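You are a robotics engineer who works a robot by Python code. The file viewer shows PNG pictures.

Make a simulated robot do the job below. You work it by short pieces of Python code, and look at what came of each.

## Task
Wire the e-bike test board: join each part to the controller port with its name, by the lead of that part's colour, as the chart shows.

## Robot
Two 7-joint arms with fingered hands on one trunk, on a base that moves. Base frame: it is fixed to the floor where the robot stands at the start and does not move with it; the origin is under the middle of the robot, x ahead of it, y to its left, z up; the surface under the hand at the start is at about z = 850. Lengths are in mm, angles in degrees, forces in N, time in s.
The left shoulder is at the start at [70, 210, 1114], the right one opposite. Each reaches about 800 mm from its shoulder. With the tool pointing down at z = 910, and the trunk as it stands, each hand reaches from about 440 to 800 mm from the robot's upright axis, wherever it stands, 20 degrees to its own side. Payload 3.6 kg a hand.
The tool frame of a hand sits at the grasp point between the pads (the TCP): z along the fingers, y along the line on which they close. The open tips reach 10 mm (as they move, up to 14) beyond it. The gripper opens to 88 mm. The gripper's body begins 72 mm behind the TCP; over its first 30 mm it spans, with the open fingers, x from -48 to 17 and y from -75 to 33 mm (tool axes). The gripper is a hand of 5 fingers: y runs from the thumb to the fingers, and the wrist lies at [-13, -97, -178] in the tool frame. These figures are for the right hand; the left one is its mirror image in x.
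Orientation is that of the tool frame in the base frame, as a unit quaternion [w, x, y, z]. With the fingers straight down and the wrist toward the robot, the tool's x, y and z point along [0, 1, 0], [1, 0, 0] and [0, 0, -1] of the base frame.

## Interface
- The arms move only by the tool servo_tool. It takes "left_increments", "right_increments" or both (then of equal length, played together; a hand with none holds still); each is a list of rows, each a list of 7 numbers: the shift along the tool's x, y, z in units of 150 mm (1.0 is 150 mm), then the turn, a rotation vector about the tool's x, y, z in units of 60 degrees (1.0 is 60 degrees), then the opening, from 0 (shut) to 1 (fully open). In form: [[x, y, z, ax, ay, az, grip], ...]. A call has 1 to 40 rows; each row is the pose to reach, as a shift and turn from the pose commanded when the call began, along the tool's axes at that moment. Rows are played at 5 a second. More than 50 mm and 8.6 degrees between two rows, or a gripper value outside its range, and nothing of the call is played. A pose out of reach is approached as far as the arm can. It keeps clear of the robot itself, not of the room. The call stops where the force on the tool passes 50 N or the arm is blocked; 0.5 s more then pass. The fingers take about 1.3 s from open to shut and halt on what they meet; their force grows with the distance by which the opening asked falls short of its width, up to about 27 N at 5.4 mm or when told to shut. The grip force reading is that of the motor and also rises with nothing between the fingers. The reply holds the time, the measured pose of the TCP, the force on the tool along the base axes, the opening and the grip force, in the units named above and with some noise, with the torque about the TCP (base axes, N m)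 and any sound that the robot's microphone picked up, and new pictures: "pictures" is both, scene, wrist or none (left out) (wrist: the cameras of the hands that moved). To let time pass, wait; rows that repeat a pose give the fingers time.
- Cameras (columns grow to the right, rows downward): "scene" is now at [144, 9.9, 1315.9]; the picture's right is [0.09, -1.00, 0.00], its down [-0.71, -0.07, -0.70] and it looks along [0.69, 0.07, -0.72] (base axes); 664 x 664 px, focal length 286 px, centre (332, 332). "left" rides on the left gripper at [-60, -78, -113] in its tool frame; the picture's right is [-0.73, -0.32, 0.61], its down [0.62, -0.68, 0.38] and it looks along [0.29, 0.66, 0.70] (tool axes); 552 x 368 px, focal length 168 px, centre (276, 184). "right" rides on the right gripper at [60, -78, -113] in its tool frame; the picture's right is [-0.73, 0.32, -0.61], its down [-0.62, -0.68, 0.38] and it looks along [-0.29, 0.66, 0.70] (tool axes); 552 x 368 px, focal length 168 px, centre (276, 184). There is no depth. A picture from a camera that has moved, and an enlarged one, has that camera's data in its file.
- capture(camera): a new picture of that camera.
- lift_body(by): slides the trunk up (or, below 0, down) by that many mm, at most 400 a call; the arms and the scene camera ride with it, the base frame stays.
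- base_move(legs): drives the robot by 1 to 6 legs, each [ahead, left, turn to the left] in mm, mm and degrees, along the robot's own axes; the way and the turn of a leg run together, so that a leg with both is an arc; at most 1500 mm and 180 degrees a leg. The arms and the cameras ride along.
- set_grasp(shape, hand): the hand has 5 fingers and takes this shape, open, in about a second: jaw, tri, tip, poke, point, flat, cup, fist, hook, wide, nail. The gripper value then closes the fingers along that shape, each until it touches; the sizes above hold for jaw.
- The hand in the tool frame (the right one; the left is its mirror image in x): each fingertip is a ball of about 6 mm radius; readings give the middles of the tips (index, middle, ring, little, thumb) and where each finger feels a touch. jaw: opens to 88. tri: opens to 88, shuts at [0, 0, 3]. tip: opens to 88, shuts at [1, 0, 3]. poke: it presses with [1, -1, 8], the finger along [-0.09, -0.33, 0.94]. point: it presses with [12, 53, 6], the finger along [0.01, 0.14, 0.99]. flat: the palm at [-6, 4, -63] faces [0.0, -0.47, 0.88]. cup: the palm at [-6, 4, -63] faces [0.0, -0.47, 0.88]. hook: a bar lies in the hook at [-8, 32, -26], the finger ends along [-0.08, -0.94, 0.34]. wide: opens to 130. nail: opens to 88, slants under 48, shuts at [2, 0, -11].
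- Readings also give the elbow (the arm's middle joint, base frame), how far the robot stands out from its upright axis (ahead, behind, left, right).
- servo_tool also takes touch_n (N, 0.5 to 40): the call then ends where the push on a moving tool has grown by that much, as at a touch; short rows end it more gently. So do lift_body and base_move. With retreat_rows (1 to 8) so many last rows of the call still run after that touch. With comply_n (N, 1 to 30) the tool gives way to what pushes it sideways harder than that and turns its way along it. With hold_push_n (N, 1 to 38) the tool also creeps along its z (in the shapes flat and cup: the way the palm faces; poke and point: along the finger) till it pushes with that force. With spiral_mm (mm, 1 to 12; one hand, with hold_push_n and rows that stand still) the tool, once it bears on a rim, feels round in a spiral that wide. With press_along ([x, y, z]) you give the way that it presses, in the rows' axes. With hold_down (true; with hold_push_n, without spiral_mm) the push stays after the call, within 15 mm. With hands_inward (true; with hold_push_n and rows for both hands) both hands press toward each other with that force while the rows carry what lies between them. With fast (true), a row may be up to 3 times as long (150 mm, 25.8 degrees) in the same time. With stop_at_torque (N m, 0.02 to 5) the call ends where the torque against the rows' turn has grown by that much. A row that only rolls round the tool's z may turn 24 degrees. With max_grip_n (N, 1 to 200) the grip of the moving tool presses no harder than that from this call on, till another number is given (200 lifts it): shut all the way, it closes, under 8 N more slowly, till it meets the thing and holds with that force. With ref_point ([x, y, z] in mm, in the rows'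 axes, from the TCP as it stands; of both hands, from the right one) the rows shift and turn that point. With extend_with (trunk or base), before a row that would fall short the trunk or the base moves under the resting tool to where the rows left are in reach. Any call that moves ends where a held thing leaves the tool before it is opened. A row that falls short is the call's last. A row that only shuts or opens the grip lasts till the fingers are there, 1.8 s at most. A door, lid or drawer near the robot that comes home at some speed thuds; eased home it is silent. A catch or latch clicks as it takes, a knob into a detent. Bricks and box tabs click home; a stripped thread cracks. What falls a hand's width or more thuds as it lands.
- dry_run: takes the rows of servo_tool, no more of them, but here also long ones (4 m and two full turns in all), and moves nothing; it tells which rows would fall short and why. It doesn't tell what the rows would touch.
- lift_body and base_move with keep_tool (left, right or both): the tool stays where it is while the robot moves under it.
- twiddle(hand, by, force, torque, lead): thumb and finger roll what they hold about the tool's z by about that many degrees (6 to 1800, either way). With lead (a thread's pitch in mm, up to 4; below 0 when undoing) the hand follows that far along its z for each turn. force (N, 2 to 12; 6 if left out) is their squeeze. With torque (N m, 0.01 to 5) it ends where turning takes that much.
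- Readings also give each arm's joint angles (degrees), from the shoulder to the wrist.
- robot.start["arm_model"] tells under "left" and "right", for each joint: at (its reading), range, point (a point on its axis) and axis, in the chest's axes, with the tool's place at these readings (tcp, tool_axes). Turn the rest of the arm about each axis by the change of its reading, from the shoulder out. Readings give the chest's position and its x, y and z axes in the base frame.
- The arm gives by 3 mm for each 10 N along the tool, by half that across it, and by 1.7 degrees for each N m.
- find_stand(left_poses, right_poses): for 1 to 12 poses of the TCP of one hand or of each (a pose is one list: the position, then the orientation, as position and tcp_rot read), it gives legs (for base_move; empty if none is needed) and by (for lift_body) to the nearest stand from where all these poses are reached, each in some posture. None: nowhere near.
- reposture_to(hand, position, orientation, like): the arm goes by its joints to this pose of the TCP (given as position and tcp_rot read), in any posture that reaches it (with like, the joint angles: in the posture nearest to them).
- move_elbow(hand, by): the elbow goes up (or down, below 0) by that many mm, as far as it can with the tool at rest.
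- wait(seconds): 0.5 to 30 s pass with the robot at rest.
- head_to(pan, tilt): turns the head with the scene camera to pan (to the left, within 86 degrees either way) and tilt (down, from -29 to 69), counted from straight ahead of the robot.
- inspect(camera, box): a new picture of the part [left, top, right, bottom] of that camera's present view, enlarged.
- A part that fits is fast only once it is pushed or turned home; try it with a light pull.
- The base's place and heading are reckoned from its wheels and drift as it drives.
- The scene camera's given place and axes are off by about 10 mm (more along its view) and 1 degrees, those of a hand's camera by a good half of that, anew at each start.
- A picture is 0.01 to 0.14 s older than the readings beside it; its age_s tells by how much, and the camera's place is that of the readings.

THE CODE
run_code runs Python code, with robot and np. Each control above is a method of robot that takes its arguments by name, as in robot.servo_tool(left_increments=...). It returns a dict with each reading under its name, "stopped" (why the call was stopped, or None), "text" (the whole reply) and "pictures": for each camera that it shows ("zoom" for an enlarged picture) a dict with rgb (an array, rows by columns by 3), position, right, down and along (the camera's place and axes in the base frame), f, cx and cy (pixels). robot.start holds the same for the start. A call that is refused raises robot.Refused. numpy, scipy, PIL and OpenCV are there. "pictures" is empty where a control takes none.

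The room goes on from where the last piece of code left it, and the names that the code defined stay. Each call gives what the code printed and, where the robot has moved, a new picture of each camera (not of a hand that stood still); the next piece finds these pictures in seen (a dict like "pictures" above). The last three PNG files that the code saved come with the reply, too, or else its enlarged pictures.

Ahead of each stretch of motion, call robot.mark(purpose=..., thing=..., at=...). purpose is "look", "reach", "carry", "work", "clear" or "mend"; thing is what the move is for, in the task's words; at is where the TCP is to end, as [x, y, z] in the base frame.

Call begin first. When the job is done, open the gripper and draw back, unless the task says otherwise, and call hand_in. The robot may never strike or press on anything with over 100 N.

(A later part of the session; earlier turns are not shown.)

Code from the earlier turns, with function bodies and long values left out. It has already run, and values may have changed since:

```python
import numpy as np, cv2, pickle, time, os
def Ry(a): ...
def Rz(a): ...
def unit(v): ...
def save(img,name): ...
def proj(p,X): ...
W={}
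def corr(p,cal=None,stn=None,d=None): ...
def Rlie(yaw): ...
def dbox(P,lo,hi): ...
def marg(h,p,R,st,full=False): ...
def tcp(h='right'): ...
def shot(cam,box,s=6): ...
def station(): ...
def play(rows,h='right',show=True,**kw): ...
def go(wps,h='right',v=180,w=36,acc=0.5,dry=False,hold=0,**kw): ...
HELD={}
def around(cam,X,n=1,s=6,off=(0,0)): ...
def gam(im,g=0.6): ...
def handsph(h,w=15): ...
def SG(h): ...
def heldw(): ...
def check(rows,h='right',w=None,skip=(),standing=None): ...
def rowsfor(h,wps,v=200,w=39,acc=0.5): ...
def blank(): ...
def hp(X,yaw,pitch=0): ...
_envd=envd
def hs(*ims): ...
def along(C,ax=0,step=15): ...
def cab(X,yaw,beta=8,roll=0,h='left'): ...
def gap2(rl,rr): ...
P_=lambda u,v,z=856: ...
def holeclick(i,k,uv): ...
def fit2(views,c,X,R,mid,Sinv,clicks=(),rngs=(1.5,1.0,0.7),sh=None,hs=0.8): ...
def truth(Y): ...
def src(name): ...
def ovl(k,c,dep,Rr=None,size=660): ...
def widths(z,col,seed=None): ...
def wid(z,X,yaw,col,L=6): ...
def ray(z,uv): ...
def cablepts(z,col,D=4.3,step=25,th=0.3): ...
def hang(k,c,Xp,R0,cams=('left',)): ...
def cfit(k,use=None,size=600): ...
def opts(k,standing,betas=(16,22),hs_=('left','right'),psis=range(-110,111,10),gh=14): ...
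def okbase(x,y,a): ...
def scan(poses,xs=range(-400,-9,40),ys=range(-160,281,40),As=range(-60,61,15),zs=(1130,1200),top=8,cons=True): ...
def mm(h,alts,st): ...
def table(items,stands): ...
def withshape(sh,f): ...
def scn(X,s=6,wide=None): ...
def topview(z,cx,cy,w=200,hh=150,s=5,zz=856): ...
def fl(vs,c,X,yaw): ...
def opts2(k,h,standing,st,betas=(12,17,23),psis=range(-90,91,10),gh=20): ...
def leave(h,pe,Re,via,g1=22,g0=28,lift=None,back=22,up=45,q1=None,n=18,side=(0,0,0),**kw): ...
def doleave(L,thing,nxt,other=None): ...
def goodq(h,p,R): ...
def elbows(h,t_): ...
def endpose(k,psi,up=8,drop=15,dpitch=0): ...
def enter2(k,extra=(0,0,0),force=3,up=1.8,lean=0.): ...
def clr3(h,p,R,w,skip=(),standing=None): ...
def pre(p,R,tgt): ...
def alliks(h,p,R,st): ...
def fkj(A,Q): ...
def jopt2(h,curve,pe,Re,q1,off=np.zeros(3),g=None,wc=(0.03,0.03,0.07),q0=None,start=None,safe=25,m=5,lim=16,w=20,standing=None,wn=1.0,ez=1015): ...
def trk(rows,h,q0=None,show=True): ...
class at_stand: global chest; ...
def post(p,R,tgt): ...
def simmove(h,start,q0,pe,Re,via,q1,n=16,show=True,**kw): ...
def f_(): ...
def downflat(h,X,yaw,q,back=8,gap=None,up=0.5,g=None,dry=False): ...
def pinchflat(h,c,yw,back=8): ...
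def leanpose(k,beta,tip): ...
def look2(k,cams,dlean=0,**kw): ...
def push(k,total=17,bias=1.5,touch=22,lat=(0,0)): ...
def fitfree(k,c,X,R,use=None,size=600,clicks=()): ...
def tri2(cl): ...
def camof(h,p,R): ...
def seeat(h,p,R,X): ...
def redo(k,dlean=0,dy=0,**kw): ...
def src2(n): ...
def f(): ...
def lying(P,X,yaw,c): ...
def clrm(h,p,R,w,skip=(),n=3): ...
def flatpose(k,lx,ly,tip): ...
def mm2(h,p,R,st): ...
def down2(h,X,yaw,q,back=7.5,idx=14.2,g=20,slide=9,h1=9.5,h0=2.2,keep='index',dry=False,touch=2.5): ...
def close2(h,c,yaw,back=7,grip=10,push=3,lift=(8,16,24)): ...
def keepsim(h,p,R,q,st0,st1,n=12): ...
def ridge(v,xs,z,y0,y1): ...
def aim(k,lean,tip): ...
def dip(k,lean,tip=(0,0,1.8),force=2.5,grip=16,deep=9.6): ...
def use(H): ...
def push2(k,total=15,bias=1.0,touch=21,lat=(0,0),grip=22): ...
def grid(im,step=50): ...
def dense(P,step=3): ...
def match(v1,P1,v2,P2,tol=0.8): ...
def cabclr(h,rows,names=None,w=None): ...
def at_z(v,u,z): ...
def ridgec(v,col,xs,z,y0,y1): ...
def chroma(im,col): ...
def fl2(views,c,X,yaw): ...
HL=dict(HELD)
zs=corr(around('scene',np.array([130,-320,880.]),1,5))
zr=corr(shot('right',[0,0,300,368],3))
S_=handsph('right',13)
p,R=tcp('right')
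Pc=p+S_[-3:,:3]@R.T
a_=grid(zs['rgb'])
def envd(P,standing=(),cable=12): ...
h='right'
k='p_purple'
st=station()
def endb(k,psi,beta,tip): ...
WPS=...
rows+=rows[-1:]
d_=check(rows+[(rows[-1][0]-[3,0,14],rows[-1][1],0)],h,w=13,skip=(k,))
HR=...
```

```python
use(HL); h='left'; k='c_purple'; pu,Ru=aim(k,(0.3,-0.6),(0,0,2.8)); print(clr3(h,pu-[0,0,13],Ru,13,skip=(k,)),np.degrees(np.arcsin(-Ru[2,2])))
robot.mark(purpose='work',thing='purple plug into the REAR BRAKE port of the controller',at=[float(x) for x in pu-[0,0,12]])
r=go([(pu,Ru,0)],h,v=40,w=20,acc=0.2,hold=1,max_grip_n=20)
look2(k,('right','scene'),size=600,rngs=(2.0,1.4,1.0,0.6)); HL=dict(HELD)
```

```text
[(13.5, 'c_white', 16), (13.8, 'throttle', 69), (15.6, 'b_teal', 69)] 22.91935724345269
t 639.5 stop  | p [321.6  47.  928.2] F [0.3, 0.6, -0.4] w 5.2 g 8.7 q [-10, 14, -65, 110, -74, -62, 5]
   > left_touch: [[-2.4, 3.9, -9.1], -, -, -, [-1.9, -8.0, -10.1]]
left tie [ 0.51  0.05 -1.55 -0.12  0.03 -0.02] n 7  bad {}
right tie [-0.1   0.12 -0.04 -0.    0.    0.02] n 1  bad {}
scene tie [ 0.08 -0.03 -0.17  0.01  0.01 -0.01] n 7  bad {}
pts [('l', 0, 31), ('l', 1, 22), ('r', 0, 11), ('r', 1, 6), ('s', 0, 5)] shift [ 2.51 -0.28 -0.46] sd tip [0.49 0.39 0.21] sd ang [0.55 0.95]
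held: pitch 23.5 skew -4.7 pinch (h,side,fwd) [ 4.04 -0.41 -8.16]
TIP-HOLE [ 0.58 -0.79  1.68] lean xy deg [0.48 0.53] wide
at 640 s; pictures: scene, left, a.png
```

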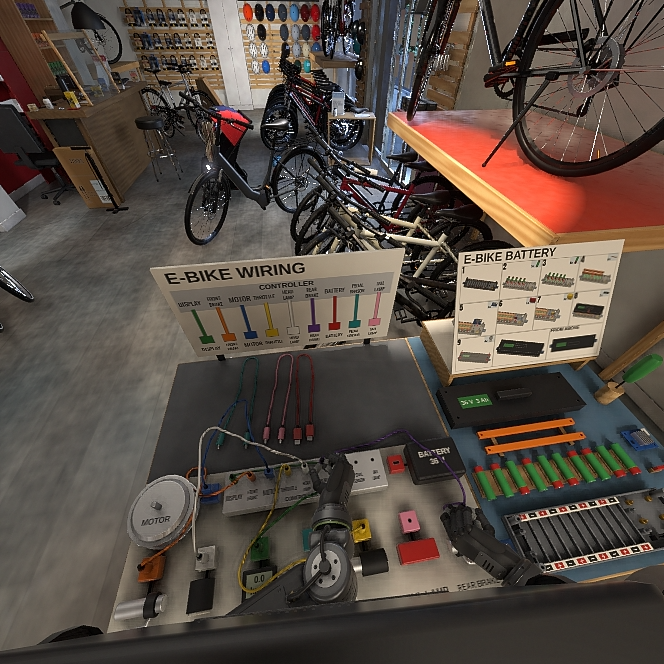

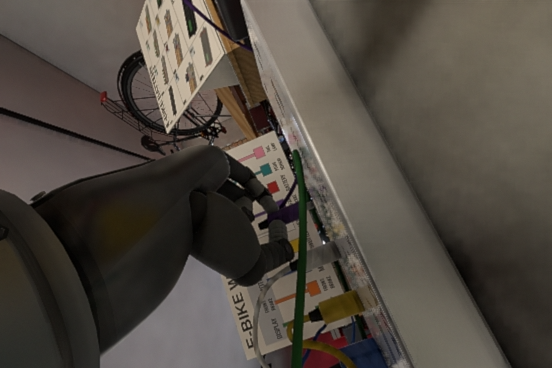

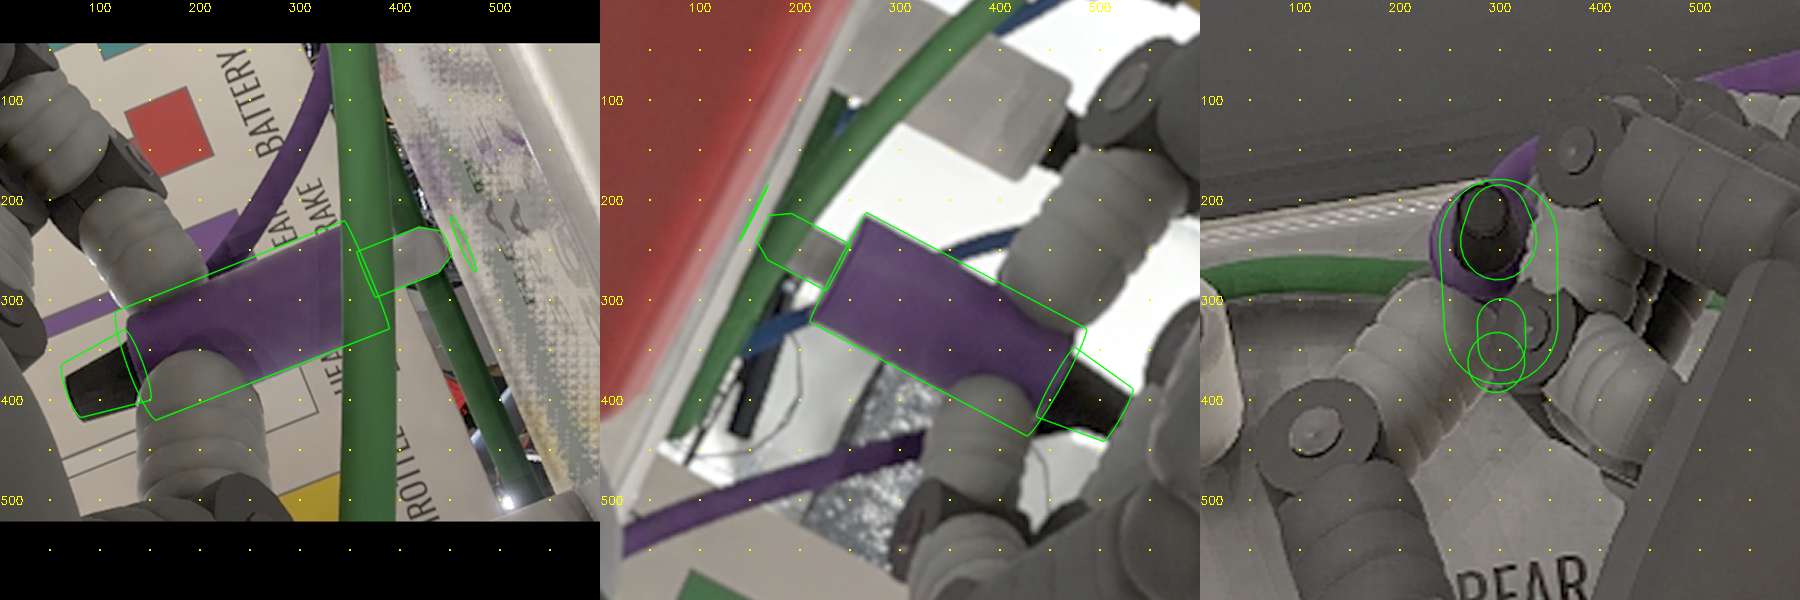

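```python
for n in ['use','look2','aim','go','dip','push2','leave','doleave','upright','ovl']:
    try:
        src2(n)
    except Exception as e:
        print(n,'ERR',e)
print({k:(v if not hasattr(v,'shape') else np.round(v,2).tolist()) for k,v in HELD.items()})
blank()
```

```text
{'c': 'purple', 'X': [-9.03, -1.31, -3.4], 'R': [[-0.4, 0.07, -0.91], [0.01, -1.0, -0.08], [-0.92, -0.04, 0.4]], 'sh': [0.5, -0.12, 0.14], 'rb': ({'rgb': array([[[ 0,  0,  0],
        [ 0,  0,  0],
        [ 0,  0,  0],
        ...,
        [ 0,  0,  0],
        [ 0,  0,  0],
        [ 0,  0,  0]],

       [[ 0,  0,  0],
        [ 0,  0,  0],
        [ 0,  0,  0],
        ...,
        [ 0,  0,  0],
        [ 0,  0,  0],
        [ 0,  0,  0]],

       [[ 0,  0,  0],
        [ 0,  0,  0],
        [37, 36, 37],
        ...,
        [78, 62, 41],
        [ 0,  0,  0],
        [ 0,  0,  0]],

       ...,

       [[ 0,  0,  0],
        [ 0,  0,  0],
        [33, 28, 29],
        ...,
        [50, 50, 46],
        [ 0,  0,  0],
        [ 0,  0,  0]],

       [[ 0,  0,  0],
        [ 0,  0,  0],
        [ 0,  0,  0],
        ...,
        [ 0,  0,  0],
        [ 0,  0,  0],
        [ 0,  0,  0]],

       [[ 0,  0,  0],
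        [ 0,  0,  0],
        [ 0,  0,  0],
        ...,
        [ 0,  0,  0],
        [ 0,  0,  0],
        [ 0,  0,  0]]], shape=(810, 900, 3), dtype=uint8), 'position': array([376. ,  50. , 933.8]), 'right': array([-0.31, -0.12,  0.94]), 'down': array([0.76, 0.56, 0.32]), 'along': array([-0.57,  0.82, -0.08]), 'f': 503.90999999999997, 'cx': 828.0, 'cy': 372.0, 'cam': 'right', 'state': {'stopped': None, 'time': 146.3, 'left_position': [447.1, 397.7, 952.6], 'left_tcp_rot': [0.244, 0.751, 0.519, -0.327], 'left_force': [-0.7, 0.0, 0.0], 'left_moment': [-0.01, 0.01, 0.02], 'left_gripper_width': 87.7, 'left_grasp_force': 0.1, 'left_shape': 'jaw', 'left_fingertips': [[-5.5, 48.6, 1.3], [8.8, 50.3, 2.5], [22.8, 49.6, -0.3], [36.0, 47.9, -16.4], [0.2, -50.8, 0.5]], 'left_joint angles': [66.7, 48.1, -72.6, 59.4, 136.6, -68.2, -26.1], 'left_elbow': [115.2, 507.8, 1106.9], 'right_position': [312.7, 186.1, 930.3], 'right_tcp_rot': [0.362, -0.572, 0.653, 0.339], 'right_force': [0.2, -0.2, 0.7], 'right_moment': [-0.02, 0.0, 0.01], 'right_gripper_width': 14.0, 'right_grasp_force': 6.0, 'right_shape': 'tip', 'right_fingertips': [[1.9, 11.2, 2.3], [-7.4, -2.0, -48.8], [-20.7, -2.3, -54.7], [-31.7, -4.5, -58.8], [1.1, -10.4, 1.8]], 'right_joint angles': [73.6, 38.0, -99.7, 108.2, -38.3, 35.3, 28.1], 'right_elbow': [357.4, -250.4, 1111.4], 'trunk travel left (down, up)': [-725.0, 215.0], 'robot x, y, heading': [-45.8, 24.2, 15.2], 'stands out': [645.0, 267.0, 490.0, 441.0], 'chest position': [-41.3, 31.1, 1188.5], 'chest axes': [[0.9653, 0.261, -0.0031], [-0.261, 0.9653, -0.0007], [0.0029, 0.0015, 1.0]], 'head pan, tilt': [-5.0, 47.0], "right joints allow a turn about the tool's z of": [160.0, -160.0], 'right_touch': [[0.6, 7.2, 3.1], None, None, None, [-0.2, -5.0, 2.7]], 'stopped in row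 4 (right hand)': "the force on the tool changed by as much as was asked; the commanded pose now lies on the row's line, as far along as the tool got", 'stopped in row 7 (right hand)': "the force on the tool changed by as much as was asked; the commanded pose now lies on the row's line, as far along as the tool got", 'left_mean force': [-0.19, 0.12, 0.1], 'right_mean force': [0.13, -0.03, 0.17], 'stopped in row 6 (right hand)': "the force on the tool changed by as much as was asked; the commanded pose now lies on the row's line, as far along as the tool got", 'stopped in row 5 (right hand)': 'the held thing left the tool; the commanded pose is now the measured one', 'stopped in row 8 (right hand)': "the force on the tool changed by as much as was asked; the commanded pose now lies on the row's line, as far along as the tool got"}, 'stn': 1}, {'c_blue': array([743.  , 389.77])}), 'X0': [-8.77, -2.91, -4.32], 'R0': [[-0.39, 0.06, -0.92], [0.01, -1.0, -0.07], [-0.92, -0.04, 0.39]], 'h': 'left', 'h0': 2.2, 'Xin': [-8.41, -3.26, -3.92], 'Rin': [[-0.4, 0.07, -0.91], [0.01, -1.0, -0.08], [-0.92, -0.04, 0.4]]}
at 640 s; pictures: a.png
```

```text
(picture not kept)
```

```python
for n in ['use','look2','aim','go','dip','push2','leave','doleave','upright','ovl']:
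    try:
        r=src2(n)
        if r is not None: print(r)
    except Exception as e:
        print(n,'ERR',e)
blank()
```

```text
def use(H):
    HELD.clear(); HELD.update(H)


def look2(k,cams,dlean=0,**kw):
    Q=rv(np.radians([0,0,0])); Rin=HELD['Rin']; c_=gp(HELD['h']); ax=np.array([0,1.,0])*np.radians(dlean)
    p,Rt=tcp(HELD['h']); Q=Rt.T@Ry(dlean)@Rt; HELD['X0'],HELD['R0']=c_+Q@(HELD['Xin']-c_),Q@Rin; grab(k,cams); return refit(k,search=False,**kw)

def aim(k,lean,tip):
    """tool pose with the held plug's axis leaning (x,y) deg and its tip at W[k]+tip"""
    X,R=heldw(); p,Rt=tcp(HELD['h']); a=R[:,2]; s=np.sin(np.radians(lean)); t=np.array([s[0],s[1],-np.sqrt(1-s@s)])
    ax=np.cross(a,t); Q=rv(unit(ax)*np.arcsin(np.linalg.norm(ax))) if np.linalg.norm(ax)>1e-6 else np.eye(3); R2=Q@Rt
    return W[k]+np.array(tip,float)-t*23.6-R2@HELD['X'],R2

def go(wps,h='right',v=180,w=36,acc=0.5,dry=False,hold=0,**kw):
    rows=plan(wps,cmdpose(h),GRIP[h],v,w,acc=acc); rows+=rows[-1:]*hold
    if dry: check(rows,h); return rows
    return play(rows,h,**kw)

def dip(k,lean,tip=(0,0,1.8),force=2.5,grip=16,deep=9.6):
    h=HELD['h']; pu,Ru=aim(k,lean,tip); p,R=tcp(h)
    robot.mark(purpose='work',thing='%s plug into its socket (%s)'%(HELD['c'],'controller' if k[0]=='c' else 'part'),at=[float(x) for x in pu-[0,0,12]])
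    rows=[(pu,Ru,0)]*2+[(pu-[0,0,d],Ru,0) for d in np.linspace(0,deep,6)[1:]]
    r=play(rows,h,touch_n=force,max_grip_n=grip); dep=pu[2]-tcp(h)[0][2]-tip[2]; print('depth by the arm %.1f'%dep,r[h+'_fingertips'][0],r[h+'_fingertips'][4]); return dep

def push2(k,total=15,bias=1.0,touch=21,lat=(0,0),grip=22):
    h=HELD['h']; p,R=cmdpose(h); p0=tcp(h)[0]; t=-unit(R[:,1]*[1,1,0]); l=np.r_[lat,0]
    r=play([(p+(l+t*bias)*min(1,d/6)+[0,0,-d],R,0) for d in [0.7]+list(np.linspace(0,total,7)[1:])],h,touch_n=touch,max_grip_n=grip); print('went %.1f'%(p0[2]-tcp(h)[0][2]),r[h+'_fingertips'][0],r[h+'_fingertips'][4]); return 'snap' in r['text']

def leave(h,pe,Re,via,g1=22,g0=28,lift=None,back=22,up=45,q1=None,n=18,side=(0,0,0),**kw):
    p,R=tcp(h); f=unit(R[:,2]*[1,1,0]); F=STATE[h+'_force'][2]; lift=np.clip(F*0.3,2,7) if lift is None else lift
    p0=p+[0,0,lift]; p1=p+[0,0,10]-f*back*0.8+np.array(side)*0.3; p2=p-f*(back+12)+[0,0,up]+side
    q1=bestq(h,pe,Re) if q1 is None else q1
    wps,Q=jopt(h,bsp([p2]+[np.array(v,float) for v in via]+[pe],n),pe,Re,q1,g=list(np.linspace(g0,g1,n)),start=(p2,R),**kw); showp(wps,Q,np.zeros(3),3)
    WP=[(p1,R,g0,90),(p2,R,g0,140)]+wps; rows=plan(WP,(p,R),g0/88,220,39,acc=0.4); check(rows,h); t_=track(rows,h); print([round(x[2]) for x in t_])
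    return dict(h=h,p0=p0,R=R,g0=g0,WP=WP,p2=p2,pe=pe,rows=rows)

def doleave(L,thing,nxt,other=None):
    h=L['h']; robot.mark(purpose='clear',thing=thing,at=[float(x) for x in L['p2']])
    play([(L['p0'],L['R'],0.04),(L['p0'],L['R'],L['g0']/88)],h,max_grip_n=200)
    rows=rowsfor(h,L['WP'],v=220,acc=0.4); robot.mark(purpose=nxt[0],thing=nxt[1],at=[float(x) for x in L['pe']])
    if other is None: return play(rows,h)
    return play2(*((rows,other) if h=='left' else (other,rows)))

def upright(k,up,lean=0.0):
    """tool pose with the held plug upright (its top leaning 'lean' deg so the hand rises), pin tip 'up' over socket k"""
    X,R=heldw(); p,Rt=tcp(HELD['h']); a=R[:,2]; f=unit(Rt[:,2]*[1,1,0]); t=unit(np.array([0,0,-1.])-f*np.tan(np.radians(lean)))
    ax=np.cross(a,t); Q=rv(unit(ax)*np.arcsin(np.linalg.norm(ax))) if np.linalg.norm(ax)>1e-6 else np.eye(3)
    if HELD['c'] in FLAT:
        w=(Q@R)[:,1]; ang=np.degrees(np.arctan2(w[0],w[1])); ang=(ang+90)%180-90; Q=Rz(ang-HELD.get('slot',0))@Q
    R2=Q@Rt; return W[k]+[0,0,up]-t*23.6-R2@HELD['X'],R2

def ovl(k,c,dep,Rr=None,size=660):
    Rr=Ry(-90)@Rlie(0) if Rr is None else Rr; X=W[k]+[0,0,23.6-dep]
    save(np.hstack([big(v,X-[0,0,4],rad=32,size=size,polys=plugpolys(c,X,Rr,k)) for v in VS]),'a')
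at 640 s; pictures: a.png
```

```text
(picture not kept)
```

```python
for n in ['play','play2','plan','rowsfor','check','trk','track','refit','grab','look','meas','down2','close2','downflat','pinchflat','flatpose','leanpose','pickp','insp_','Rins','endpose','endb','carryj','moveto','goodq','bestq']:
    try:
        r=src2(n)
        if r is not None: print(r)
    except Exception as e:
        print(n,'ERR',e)
blank()
```

```text
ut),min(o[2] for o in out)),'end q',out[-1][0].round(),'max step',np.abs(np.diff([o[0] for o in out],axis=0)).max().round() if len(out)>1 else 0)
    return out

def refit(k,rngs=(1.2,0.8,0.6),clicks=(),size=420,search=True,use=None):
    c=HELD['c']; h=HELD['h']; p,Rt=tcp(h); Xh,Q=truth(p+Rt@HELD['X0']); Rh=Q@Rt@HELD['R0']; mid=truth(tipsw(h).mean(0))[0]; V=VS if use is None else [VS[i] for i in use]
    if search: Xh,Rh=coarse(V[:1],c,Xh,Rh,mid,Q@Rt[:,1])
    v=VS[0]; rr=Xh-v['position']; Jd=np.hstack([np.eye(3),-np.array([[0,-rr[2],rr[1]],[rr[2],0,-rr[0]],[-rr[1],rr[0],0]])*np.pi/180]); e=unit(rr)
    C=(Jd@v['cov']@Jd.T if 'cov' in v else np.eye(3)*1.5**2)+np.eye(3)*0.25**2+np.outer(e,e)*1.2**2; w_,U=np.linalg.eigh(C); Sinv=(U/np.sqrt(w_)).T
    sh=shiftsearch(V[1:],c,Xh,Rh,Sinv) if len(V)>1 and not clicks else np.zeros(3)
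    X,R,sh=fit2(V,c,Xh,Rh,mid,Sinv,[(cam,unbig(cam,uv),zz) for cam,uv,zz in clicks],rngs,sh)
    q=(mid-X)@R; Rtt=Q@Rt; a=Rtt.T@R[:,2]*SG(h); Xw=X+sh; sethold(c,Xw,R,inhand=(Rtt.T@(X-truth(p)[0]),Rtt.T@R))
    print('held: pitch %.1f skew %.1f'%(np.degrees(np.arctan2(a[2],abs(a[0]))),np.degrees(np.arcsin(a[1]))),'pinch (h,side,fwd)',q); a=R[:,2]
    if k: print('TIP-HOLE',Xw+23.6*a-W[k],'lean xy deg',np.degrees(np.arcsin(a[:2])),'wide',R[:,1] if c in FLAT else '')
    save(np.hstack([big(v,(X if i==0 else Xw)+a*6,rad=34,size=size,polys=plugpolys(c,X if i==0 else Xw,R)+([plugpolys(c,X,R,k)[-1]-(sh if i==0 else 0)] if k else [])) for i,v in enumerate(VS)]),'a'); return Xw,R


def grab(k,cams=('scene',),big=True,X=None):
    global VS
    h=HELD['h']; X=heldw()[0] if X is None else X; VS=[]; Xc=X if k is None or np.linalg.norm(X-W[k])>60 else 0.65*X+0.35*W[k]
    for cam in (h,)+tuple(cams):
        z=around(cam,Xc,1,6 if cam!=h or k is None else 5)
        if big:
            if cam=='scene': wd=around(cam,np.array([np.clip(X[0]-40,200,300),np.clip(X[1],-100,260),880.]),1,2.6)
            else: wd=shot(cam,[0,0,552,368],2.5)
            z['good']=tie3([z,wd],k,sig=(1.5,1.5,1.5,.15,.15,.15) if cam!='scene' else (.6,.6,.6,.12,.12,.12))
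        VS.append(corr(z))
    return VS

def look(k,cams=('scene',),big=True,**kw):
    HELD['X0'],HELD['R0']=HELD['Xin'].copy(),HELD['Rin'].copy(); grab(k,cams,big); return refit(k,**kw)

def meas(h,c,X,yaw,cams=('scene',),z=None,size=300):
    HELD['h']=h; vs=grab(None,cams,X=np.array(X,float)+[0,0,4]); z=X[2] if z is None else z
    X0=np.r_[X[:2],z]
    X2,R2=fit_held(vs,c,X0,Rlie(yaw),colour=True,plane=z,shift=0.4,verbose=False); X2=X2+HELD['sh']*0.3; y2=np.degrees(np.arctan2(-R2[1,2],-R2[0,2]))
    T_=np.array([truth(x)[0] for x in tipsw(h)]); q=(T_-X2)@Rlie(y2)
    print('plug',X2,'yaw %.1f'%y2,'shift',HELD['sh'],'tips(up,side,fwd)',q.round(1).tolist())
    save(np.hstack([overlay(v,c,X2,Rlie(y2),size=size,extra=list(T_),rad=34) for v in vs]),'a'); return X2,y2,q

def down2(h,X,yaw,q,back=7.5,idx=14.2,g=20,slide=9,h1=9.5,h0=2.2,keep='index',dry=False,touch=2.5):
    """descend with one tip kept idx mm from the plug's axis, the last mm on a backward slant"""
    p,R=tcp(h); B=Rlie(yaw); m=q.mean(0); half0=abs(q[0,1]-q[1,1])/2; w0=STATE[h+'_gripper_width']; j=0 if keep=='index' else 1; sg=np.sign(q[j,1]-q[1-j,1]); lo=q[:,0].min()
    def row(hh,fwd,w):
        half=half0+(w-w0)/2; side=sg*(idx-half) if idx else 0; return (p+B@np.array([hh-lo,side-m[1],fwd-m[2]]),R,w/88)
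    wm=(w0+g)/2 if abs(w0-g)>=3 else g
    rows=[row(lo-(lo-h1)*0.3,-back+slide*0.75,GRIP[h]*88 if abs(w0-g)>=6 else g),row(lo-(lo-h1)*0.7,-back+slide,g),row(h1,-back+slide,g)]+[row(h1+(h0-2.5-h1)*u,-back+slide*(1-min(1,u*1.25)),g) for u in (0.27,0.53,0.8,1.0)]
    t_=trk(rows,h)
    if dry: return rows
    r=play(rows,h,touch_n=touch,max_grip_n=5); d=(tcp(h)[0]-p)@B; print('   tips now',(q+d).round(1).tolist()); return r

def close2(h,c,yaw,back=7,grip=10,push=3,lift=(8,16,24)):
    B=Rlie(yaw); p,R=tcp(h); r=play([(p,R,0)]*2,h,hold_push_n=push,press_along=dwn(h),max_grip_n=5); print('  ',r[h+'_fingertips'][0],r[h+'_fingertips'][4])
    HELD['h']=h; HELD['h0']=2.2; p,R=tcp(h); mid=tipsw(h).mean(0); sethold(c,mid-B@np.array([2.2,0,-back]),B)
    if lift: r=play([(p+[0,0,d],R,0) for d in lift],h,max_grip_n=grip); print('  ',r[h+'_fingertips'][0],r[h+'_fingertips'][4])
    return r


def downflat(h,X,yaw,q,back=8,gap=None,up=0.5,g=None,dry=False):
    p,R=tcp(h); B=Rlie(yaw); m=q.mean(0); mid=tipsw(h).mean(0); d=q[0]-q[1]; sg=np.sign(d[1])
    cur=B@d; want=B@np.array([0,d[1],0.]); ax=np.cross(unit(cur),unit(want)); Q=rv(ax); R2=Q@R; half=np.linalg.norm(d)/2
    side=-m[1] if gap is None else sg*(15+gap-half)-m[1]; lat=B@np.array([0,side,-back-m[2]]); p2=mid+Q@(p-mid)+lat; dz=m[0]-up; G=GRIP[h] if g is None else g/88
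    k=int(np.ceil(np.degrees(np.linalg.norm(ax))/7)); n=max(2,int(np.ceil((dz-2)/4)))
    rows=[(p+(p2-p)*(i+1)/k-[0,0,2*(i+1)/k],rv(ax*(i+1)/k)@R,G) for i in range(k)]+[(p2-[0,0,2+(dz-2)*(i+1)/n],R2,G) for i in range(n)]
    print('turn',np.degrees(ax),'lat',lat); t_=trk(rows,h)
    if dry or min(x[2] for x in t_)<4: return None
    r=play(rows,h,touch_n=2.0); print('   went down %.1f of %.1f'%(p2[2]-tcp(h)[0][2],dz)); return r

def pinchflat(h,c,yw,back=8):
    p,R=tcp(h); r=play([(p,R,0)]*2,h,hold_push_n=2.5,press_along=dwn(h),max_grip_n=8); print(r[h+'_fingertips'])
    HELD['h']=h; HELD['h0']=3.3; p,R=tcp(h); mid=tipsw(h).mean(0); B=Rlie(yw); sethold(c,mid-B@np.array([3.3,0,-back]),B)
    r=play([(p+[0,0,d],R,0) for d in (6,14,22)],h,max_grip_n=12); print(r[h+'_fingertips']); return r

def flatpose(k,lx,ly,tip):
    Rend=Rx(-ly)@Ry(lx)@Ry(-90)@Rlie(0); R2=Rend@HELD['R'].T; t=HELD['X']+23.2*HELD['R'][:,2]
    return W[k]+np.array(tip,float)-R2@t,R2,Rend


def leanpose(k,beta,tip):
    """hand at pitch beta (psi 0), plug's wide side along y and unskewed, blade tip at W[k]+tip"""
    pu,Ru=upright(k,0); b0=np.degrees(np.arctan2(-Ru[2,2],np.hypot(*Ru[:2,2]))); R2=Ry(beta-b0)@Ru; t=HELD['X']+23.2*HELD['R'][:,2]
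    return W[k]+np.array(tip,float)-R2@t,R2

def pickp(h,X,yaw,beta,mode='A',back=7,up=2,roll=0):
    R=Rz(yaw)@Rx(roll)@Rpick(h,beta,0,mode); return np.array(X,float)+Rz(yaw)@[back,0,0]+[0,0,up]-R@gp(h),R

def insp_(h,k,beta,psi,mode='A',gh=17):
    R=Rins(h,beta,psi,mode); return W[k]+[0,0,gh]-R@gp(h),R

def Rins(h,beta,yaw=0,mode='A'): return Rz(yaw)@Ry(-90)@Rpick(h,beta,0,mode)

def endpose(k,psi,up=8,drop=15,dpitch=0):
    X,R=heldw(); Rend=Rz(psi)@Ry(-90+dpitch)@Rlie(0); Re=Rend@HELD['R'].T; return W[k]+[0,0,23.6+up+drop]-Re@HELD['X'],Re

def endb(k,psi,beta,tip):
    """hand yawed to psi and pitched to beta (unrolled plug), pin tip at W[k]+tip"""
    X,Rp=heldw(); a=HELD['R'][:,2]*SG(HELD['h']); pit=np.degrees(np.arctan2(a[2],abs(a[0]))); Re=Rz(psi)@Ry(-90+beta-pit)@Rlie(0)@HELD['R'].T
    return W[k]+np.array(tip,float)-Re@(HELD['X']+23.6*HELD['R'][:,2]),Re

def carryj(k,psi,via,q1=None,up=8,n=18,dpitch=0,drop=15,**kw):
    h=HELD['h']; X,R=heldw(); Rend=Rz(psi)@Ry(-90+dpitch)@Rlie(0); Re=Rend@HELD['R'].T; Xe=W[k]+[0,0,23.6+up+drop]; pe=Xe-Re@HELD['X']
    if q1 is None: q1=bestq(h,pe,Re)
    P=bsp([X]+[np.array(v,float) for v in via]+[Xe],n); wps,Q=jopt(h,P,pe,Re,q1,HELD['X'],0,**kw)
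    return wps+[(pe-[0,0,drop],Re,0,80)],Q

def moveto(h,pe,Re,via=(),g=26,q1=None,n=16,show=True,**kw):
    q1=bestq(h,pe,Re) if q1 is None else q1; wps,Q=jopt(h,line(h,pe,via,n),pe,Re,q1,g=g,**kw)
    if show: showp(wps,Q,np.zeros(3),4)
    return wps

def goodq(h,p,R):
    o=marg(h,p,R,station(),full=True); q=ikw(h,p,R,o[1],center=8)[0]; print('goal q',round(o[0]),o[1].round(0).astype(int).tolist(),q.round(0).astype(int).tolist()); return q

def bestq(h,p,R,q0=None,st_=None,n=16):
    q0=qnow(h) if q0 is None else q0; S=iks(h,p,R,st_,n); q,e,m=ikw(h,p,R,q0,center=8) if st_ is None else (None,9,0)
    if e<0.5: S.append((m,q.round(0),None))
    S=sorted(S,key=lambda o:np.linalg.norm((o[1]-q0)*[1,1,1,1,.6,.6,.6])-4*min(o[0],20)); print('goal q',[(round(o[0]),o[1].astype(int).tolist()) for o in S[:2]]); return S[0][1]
at 640 s; pictures: a.png
```

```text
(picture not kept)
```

```python
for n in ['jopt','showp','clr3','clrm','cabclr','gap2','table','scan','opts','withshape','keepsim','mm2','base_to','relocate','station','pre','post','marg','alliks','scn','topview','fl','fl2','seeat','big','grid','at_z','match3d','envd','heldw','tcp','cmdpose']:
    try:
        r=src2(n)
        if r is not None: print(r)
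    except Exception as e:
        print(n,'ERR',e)
blank()
```

```text
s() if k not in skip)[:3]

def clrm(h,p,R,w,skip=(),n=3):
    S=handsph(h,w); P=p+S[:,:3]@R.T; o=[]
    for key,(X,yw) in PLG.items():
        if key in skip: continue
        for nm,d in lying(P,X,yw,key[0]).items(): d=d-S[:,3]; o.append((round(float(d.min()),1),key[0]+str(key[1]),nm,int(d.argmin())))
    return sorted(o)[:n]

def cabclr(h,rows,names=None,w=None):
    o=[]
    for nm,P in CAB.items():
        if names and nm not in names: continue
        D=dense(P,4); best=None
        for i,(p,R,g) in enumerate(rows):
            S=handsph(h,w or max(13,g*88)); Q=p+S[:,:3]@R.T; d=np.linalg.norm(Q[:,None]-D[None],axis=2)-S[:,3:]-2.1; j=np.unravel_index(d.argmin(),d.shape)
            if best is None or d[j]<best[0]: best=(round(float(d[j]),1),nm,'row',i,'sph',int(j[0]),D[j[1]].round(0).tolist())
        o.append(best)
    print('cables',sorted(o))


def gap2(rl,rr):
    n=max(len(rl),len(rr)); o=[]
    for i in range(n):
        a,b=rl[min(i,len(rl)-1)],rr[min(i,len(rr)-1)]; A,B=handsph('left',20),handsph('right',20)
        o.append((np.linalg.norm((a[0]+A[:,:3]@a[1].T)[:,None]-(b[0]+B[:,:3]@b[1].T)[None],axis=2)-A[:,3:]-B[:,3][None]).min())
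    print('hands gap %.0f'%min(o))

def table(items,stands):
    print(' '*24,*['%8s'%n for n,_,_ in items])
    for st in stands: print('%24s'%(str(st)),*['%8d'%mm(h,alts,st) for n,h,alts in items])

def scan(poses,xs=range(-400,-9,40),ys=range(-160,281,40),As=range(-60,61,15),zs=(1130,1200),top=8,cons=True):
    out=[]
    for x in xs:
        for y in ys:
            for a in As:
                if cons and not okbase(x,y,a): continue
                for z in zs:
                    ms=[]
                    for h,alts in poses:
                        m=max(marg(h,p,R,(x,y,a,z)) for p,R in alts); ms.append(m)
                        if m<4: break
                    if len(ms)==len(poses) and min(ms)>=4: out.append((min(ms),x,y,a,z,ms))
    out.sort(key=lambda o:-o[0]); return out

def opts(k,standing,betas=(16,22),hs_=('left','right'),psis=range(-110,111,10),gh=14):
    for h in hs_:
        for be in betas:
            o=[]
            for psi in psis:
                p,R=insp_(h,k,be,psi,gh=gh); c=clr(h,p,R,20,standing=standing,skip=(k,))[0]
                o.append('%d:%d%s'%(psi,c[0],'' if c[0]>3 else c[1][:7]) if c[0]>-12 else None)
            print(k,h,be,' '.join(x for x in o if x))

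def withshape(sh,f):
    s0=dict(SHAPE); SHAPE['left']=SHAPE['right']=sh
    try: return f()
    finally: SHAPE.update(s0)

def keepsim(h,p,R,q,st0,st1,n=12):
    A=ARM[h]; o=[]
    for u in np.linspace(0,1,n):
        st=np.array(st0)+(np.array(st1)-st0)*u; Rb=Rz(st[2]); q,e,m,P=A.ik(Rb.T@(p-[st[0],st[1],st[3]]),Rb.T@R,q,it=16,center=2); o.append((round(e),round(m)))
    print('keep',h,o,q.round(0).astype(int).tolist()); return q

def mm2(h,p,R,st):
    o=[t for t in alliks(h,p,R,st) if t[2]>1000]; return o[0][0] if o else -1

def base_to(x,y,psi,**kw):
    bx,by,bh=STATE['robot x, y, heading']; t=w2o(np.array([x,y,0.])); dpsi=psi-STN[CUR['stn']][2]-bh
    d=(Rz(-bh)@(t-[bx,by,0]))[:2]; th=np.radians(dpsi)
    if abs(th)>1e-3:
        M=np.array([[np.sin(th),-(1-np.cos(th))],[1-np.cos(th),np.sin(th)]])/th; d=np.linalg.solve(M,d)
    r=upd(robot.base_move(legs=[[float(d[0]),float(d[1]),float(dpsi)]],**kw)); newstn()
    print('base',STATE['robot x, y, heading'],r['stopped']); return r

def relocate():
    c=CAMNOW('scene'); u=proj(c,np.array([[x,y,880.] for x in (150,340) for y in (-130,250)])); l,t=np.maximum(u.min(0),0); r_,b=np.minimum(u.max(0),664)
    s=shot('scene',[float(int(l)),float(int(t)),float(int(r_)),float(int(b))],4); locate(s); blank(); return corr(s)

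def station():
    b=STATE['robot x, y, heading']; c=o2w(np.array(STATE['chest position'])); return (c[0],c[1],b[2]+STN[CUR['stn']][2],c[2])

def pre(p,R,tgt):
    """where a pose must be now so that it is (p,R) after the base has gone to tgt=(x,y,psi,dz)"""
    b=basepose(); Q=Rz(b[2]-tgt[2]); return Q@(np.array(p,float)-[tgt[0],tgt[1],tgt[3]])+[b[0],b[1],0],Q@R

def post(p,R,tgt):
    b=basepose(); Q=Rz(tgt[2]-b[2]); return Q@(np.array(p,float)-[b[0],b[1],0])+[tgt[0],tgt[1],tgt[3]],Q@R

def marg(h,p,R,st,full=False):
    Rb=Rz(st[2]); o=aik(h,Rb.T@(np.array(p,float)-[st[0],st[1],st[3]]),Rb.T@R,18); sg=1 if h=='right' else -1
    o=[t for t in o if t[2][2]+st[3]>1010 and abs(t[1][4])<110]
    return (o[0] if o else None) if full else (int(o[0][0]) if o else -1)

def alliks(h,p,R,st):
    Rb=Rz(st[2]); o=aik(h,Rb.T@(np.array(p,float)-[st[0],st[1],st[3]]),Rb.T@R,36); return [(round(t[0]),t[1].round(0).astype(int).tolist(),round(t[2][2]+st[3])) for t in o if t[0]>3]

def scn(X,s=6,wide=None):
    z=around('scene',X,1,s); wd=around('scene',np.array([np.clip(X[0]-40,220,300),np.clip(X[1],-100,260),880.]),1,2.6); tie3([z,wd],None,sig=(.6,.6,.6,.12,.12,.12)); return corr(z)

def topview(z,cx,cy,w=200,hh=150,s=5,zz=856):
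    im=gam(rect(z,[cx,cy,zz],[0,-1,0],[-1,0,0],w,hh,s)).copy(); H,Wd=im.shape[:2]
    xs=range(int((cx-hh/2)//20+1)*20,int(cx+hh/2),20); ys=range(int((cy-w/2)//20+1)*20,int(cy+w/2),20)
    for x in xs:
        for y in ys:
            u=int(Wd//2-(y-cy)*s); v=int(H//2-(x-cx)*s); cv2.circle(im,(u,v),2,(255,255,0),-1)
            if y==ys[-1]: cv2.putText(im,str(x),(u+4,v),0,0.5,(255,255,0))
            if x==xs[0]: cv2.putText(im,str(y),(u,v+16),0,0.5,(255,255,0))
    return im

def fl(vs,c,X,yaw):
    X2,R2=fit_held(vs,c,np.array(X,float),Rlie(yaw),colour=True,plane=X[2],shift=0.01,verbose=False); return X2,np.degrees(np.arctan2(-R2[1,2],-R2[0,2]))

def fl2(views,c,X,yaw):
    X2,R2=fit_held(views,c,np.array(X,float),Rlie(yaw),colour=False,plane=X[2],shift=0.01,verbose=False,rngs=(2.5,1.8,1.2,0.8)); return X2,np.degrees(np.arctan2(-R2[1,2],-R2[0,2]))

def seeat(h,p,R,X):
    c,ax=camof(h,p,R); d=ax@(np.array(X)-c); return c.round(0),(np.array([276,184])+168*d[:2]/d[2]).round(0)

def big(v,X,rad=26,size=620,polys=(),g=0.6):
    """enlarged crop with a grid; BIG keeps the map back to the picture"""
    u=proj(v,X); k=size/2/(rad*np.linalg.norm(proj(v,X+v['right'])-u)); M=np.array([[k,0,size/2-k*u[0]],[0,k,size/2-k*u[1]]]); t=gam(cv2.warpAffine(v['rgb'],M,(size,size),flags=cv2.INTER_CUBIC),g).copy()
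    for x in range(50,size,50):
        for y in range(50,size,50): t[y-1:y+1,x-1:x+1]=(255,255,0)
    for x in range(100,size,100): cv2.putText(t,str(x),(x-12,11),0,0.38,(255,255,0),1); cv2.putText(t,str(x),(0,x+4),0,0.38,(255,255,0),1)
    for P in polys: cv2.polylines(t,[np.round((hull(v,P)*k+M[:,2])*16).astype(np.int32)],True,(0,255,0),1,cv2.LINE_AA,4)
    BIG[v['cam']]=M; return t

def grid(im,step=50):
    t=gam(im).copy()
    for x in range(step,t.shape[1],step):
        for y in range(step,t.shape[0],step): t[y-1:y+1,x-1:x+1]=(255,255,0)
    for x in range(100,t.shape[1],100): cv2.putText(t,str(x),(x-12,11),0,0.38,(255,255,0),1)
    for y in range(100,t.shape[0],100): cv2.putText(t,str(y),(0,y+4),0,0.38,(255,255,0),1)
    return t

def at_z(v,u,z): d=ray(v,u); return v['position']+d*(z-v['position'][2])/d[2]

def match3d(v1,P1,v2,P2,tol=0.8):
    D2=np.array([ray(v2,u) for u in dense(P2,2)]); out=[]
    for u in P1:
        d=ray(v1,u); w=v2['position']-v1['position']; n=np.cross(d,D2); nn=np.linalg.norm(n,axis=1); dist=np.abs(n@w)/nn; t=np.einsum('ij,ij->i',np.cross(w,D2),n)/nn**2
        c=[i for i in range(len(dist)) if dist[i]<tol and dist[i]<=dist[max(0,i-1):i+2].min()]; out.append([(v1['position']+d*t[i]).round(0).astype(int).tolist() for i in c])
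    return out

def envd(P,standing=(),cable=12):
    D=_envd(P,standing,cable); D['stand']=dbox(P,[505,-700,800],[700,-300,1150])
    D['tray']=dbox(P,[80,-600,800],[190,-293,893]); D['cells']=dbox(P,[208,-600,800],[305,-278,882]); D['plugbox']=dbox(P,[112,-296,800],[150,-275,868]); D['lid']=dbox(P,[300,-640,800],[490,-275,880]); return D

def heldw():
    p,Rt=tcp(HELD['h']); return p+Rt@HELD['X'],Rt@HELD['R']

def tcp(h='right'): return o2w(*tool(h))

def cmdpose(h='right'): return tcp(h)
at 640 s; pictures: a.png
```

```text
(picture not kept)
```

```python
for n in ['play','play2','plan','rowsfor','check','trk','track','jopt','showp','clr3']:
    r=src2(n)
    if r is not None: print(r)
k='c_purple'
print(HELD['h'],tcp('left')[0],tcp('right')[0])
Xw,Rw=look2(k,('scene',),size=600,rngs=(2.0,1.4,1.0,0.6))
```

```text
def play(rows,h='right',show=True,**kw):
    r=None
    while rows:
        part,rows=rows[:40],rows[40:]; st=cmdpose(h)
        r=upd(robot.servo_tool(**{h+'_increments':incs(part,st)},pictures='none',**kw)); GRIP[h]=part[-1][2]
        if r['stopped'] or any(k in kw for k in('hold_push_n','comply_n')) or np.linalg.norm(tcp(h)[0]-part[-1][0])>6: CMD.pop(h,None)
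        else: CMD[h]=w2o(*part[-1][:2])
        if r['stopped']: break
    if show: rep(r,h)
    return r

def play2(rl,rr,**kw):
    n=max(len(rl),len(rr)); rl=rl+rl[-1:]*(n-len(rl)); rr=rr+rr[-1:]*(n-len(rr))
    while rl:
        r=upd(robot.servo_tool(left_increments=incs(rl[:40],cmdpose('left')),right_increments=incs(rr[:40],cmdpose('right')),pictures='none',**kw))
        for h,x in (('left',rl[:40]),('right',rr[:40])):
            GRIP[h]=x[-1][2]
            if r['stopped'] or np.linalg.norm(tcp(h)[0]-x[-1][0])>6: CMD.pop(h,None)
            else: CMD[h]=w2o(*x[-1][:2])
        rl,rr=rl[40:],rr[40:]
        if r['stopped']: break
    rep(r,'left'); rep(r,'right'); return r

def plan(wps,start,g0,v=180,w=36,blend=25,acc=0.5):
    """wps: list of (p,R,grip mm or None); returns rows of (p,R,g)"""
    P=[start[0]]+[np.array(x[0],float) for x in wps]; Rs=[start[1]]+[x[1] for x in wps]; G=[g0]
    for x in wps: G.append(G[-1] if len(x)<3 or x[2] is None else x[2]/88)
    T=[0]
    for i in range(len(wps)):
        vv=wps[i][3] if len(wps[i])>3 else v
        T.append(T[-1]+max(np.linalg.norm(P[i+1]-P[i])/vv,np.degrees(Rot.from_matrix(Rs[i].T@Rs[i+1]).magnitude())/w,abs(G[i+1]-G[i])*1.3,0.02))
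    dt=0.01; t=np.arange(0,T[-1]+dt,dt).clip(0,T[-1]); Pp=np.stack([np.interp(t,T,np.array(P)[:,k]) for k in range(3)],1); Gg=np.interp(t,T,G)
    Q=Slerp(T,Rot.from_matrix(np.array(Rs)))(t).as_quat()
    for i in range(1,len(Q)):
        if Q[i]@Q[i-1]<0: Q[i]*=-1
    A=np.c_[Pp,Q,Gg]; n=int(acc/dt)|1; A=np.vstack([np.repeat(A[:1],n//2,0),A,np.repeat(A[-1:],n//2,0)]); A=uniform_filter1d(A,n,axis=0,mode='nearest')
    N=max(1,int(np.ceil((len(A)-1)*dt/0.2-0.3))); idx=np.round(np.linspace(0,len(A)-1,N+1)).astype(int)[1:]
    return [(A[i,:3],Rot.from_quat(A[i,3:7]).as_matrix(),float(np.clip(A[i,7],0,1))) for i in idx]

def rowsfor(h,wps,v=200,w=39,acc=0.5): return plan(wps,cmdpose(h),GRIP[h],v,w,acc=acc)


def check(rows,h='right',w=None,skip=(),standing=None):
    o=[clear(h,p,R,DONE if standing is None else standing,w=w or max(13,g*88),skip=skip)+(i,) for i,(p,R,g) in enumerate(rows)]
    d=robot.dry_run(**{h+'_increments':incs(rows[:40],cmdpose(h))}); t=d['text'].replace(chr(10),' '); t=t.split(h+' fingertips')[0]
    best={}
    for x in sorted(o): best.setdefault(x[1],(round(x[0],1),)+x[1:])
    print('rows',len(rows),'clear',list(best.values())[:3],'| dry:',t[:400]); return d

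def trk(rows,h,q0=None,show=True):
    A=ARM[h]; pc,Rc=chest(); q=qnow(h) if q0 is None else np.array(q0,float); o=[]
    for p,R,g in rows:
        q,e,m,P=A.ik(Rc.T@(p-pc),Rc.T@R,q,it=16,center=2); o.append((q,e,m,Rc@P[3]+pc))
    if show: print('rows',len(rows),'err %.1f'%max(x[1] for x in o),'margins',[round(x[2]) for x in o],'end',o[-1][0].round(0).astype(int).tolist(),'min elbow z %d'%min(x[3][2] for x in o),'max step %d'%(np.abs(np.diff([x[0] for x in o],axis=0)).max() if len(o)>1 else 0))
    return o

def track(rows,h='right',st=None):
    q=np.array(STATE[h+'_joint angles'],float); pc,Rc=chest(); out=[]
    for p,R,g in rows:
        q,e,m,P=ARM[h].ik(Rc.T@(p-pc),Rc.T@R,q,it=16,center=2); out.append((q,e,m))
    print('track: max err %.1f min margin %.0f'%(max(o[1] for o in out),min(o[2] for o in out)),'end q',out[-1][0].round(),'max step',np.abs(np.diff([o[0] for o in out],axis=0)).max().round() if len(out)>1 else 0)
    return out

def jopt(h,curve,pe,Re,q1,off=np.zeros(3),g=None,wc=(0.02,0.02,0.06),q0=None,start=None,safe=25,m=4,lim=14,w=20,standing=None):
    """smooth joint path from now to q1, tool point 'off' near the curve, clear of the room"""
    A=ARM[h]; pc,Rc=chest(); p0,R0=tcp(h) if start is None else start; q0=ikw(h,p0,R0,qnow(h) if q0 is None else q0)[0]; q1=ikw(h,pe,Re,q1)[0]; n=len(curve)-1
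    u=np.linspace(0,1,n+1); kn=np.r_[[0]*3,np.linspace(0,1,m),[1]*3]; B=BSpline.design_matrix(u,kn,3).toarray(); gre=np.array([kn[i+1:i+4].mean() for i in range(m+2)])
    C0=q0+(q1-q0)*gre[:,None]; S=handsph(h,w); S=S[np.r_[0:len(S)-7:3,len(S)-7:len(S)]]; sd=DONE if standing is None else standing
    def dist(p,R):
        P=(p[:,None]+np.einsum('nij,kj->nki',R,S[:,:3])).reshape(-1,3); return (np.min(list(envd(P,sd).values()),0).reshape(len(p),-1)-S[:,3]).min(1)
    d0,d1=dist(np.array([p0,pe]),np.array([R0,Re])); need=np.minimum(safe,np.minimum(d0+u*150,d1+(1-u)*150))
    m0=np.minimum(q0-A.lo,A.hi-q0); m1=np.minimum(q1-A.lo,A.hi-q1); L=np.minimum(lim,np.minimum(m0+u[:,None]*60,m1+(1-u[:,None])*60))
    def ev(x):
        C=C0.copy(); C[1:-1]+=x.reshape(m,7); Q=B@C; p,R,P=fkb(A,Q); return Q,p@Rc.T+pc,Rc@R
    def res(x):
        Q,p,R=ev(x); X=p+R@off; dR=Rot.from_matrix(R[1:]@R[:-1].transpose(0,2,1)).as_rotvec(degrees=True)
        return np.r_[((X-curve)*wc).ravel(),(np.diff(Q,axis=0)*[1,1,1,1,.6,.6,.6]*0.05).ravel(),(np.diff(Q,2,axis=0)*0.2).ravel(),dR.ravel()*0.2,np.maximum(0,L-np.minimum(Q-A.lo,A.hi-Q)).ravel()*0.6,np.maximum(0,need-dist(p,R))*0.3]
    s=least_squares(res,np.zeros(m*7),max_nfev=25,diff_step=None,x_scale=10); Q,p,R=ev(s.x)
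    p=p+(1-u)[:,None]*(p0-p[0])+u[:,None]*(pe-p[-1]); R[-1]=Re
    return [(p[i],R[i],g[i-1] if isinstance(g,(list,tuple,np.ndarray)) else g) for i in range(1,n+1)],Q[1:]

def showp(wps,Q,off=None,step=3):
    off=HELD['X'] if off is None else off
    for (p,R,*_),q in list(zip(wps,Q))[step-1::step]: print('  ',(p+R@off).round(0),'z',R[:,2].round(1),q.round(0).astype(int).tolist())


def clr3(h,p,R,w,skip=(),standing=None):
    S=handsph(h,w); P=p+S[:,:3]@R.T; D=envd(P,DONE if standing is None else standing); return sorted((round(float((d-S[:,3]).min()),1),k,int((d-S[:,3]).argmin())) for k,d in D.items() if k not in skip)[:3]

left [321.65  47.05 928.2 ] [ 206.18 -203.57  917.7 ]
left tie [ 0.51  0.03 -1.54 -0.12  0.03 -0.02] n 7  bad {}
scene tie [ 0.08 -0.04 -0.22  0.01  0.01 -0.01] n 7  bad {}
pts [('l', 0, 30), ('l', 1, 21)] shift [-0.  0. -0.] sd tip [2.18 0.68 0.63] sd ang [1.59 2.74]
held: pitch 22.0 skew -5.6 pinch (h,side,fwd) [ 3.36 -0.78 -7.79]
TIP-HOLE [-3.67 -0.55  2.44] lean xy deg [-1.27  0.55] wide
at 640 s; pictures: a.png
```

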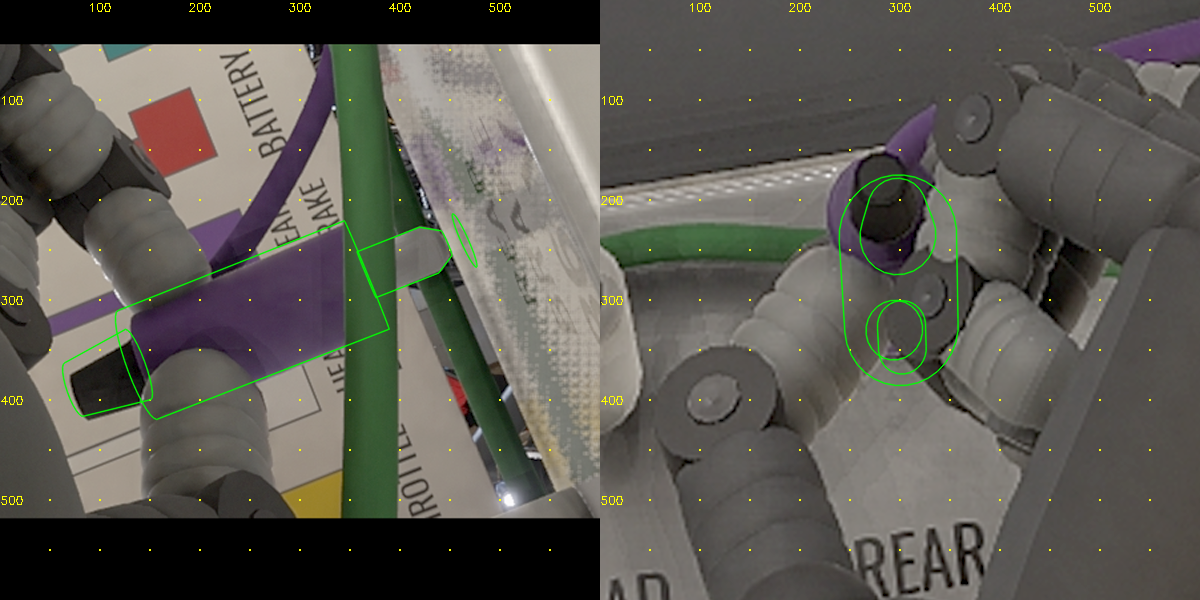

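```python
print(HL['X'],HL['Xin'],HELD['X'],HELD['Xin'])
use(HL)
Xw,Rw=look2(k,('scene','right'),size=520,rngs=(3.0,2.0,1.4,1.0,0.6))
```

```text
[-9.03 -1.31 -3.4 ] [-8.41 -3.26 -3.92] [-9.32 -3.26 -6.44] [-8.45 -3.73 -4.87]
left tie [ 0.51  0.03 -1.55 -0.12  0.03 -0.02] n 7  bad {}
scene tie [ 0.08 -0.04 -0.22  0.01  0.01 -0.  ] n 7  bad {}
right tie [-0.09  0.11 -0.02 -0.    0.    0.02] n 1  bad {}
pts [('l', 0, 27), ('l', 1, 22), ('s', 0, 7), ('r', 0, 9)] shift [ 1.87 -0.73 -0.4 ] sd tip [0.63 0.46 0.28] sd ang [0.83 1.3 ]
held: pitch 23.7 skew -4.9 pinch (h,side,fwd) [ 3.76 -0.45 -8.12]
TIP-HOLE [-0.27 -1.23  1.79] lean xy deg [0.57 0.77] wide
at 640 s; pictures: a.png
```

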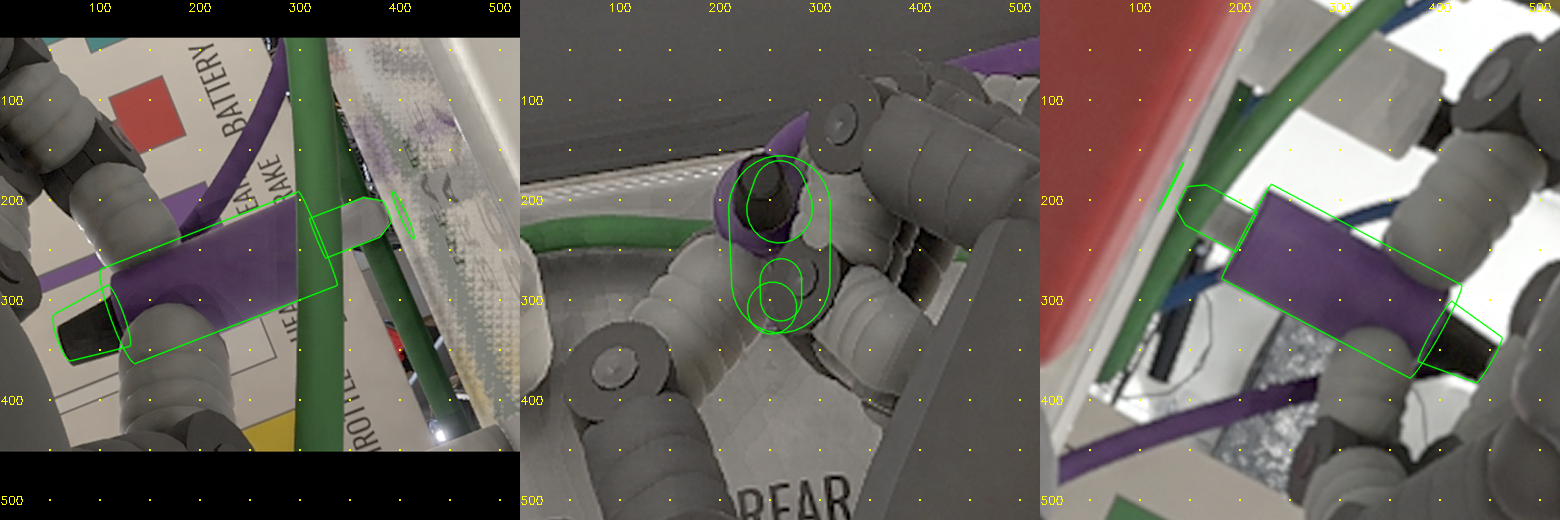

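```python
HL=dict(HELD); h='left'; p,R=tcp(h); pu=p+[-0.1,0.7,0]
robot.mark(purpose='work',thing='purple plug into the controller port REAR BRAKE',at=[float(x) for x in pu-[0,0,12]])
rows=[(pu,R,0)]*2+[(pu-[0,0,d],R,0) for d in np.linspace(0,9.6,6)[1:]]
r=play(rows,h,touch_n=2.5,max_grip_n=16); print('went',p[2]-tcp(h)[0][2],r[h+'_fingertips'][0],r[h+'_fingertips'][4])
Xw,Rw=look2(k,('scene','right'),size=520,rngs=(3.0,2.0,1.4,1.0,0.6))
```

```text
t 641.1 stop stopped in row 6 (left hand): the force on the tool changed by as much as w | p [322.2  48.  926.1] F [-1.2, -0.2, -0.1] w 4.6 g 9.6 q [-10, 14, -65, 110, -74, -62, 6]
   > left_touch: [[-2.1, 4.1, -7.3], -, -, -, [-2.4, -8.3, -9.4]]
went 2.1000000000000227 [-3.6, 6.9, -9.6] [-2.5, -12.1, -10.7]
left tie [ 0.17 -0.08 -1.24 -0.   -0.    0.03] n 7  bad {}
scene tie [ 0.1  -0.06 -0.27  0.01  0.01 -0.  ] n 7  bad {}
right tie [-0.09  0.1  -0.04 -0.    0.    0.02] n 1  bad {}
pts [('l', 0, 25), ('l', 1, 21), ('s', 0, 10), ('r', 0, 10), ('r', 1, 6)] shift [ 2.06 -0.73 -0.52] sd tip [0.73 0.47 0.21] sd ang [1.03 1.72]
held: pitch 26.3 skew -2.8 pinch (h,side,fwd) [ 2.98  0.14 -8.73]
TIP-HOLE [ 1.21 -0.57 -1.69] lean xy deg [3.94 0.64] wide
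at 641 s; pictures: scene, a.png
```

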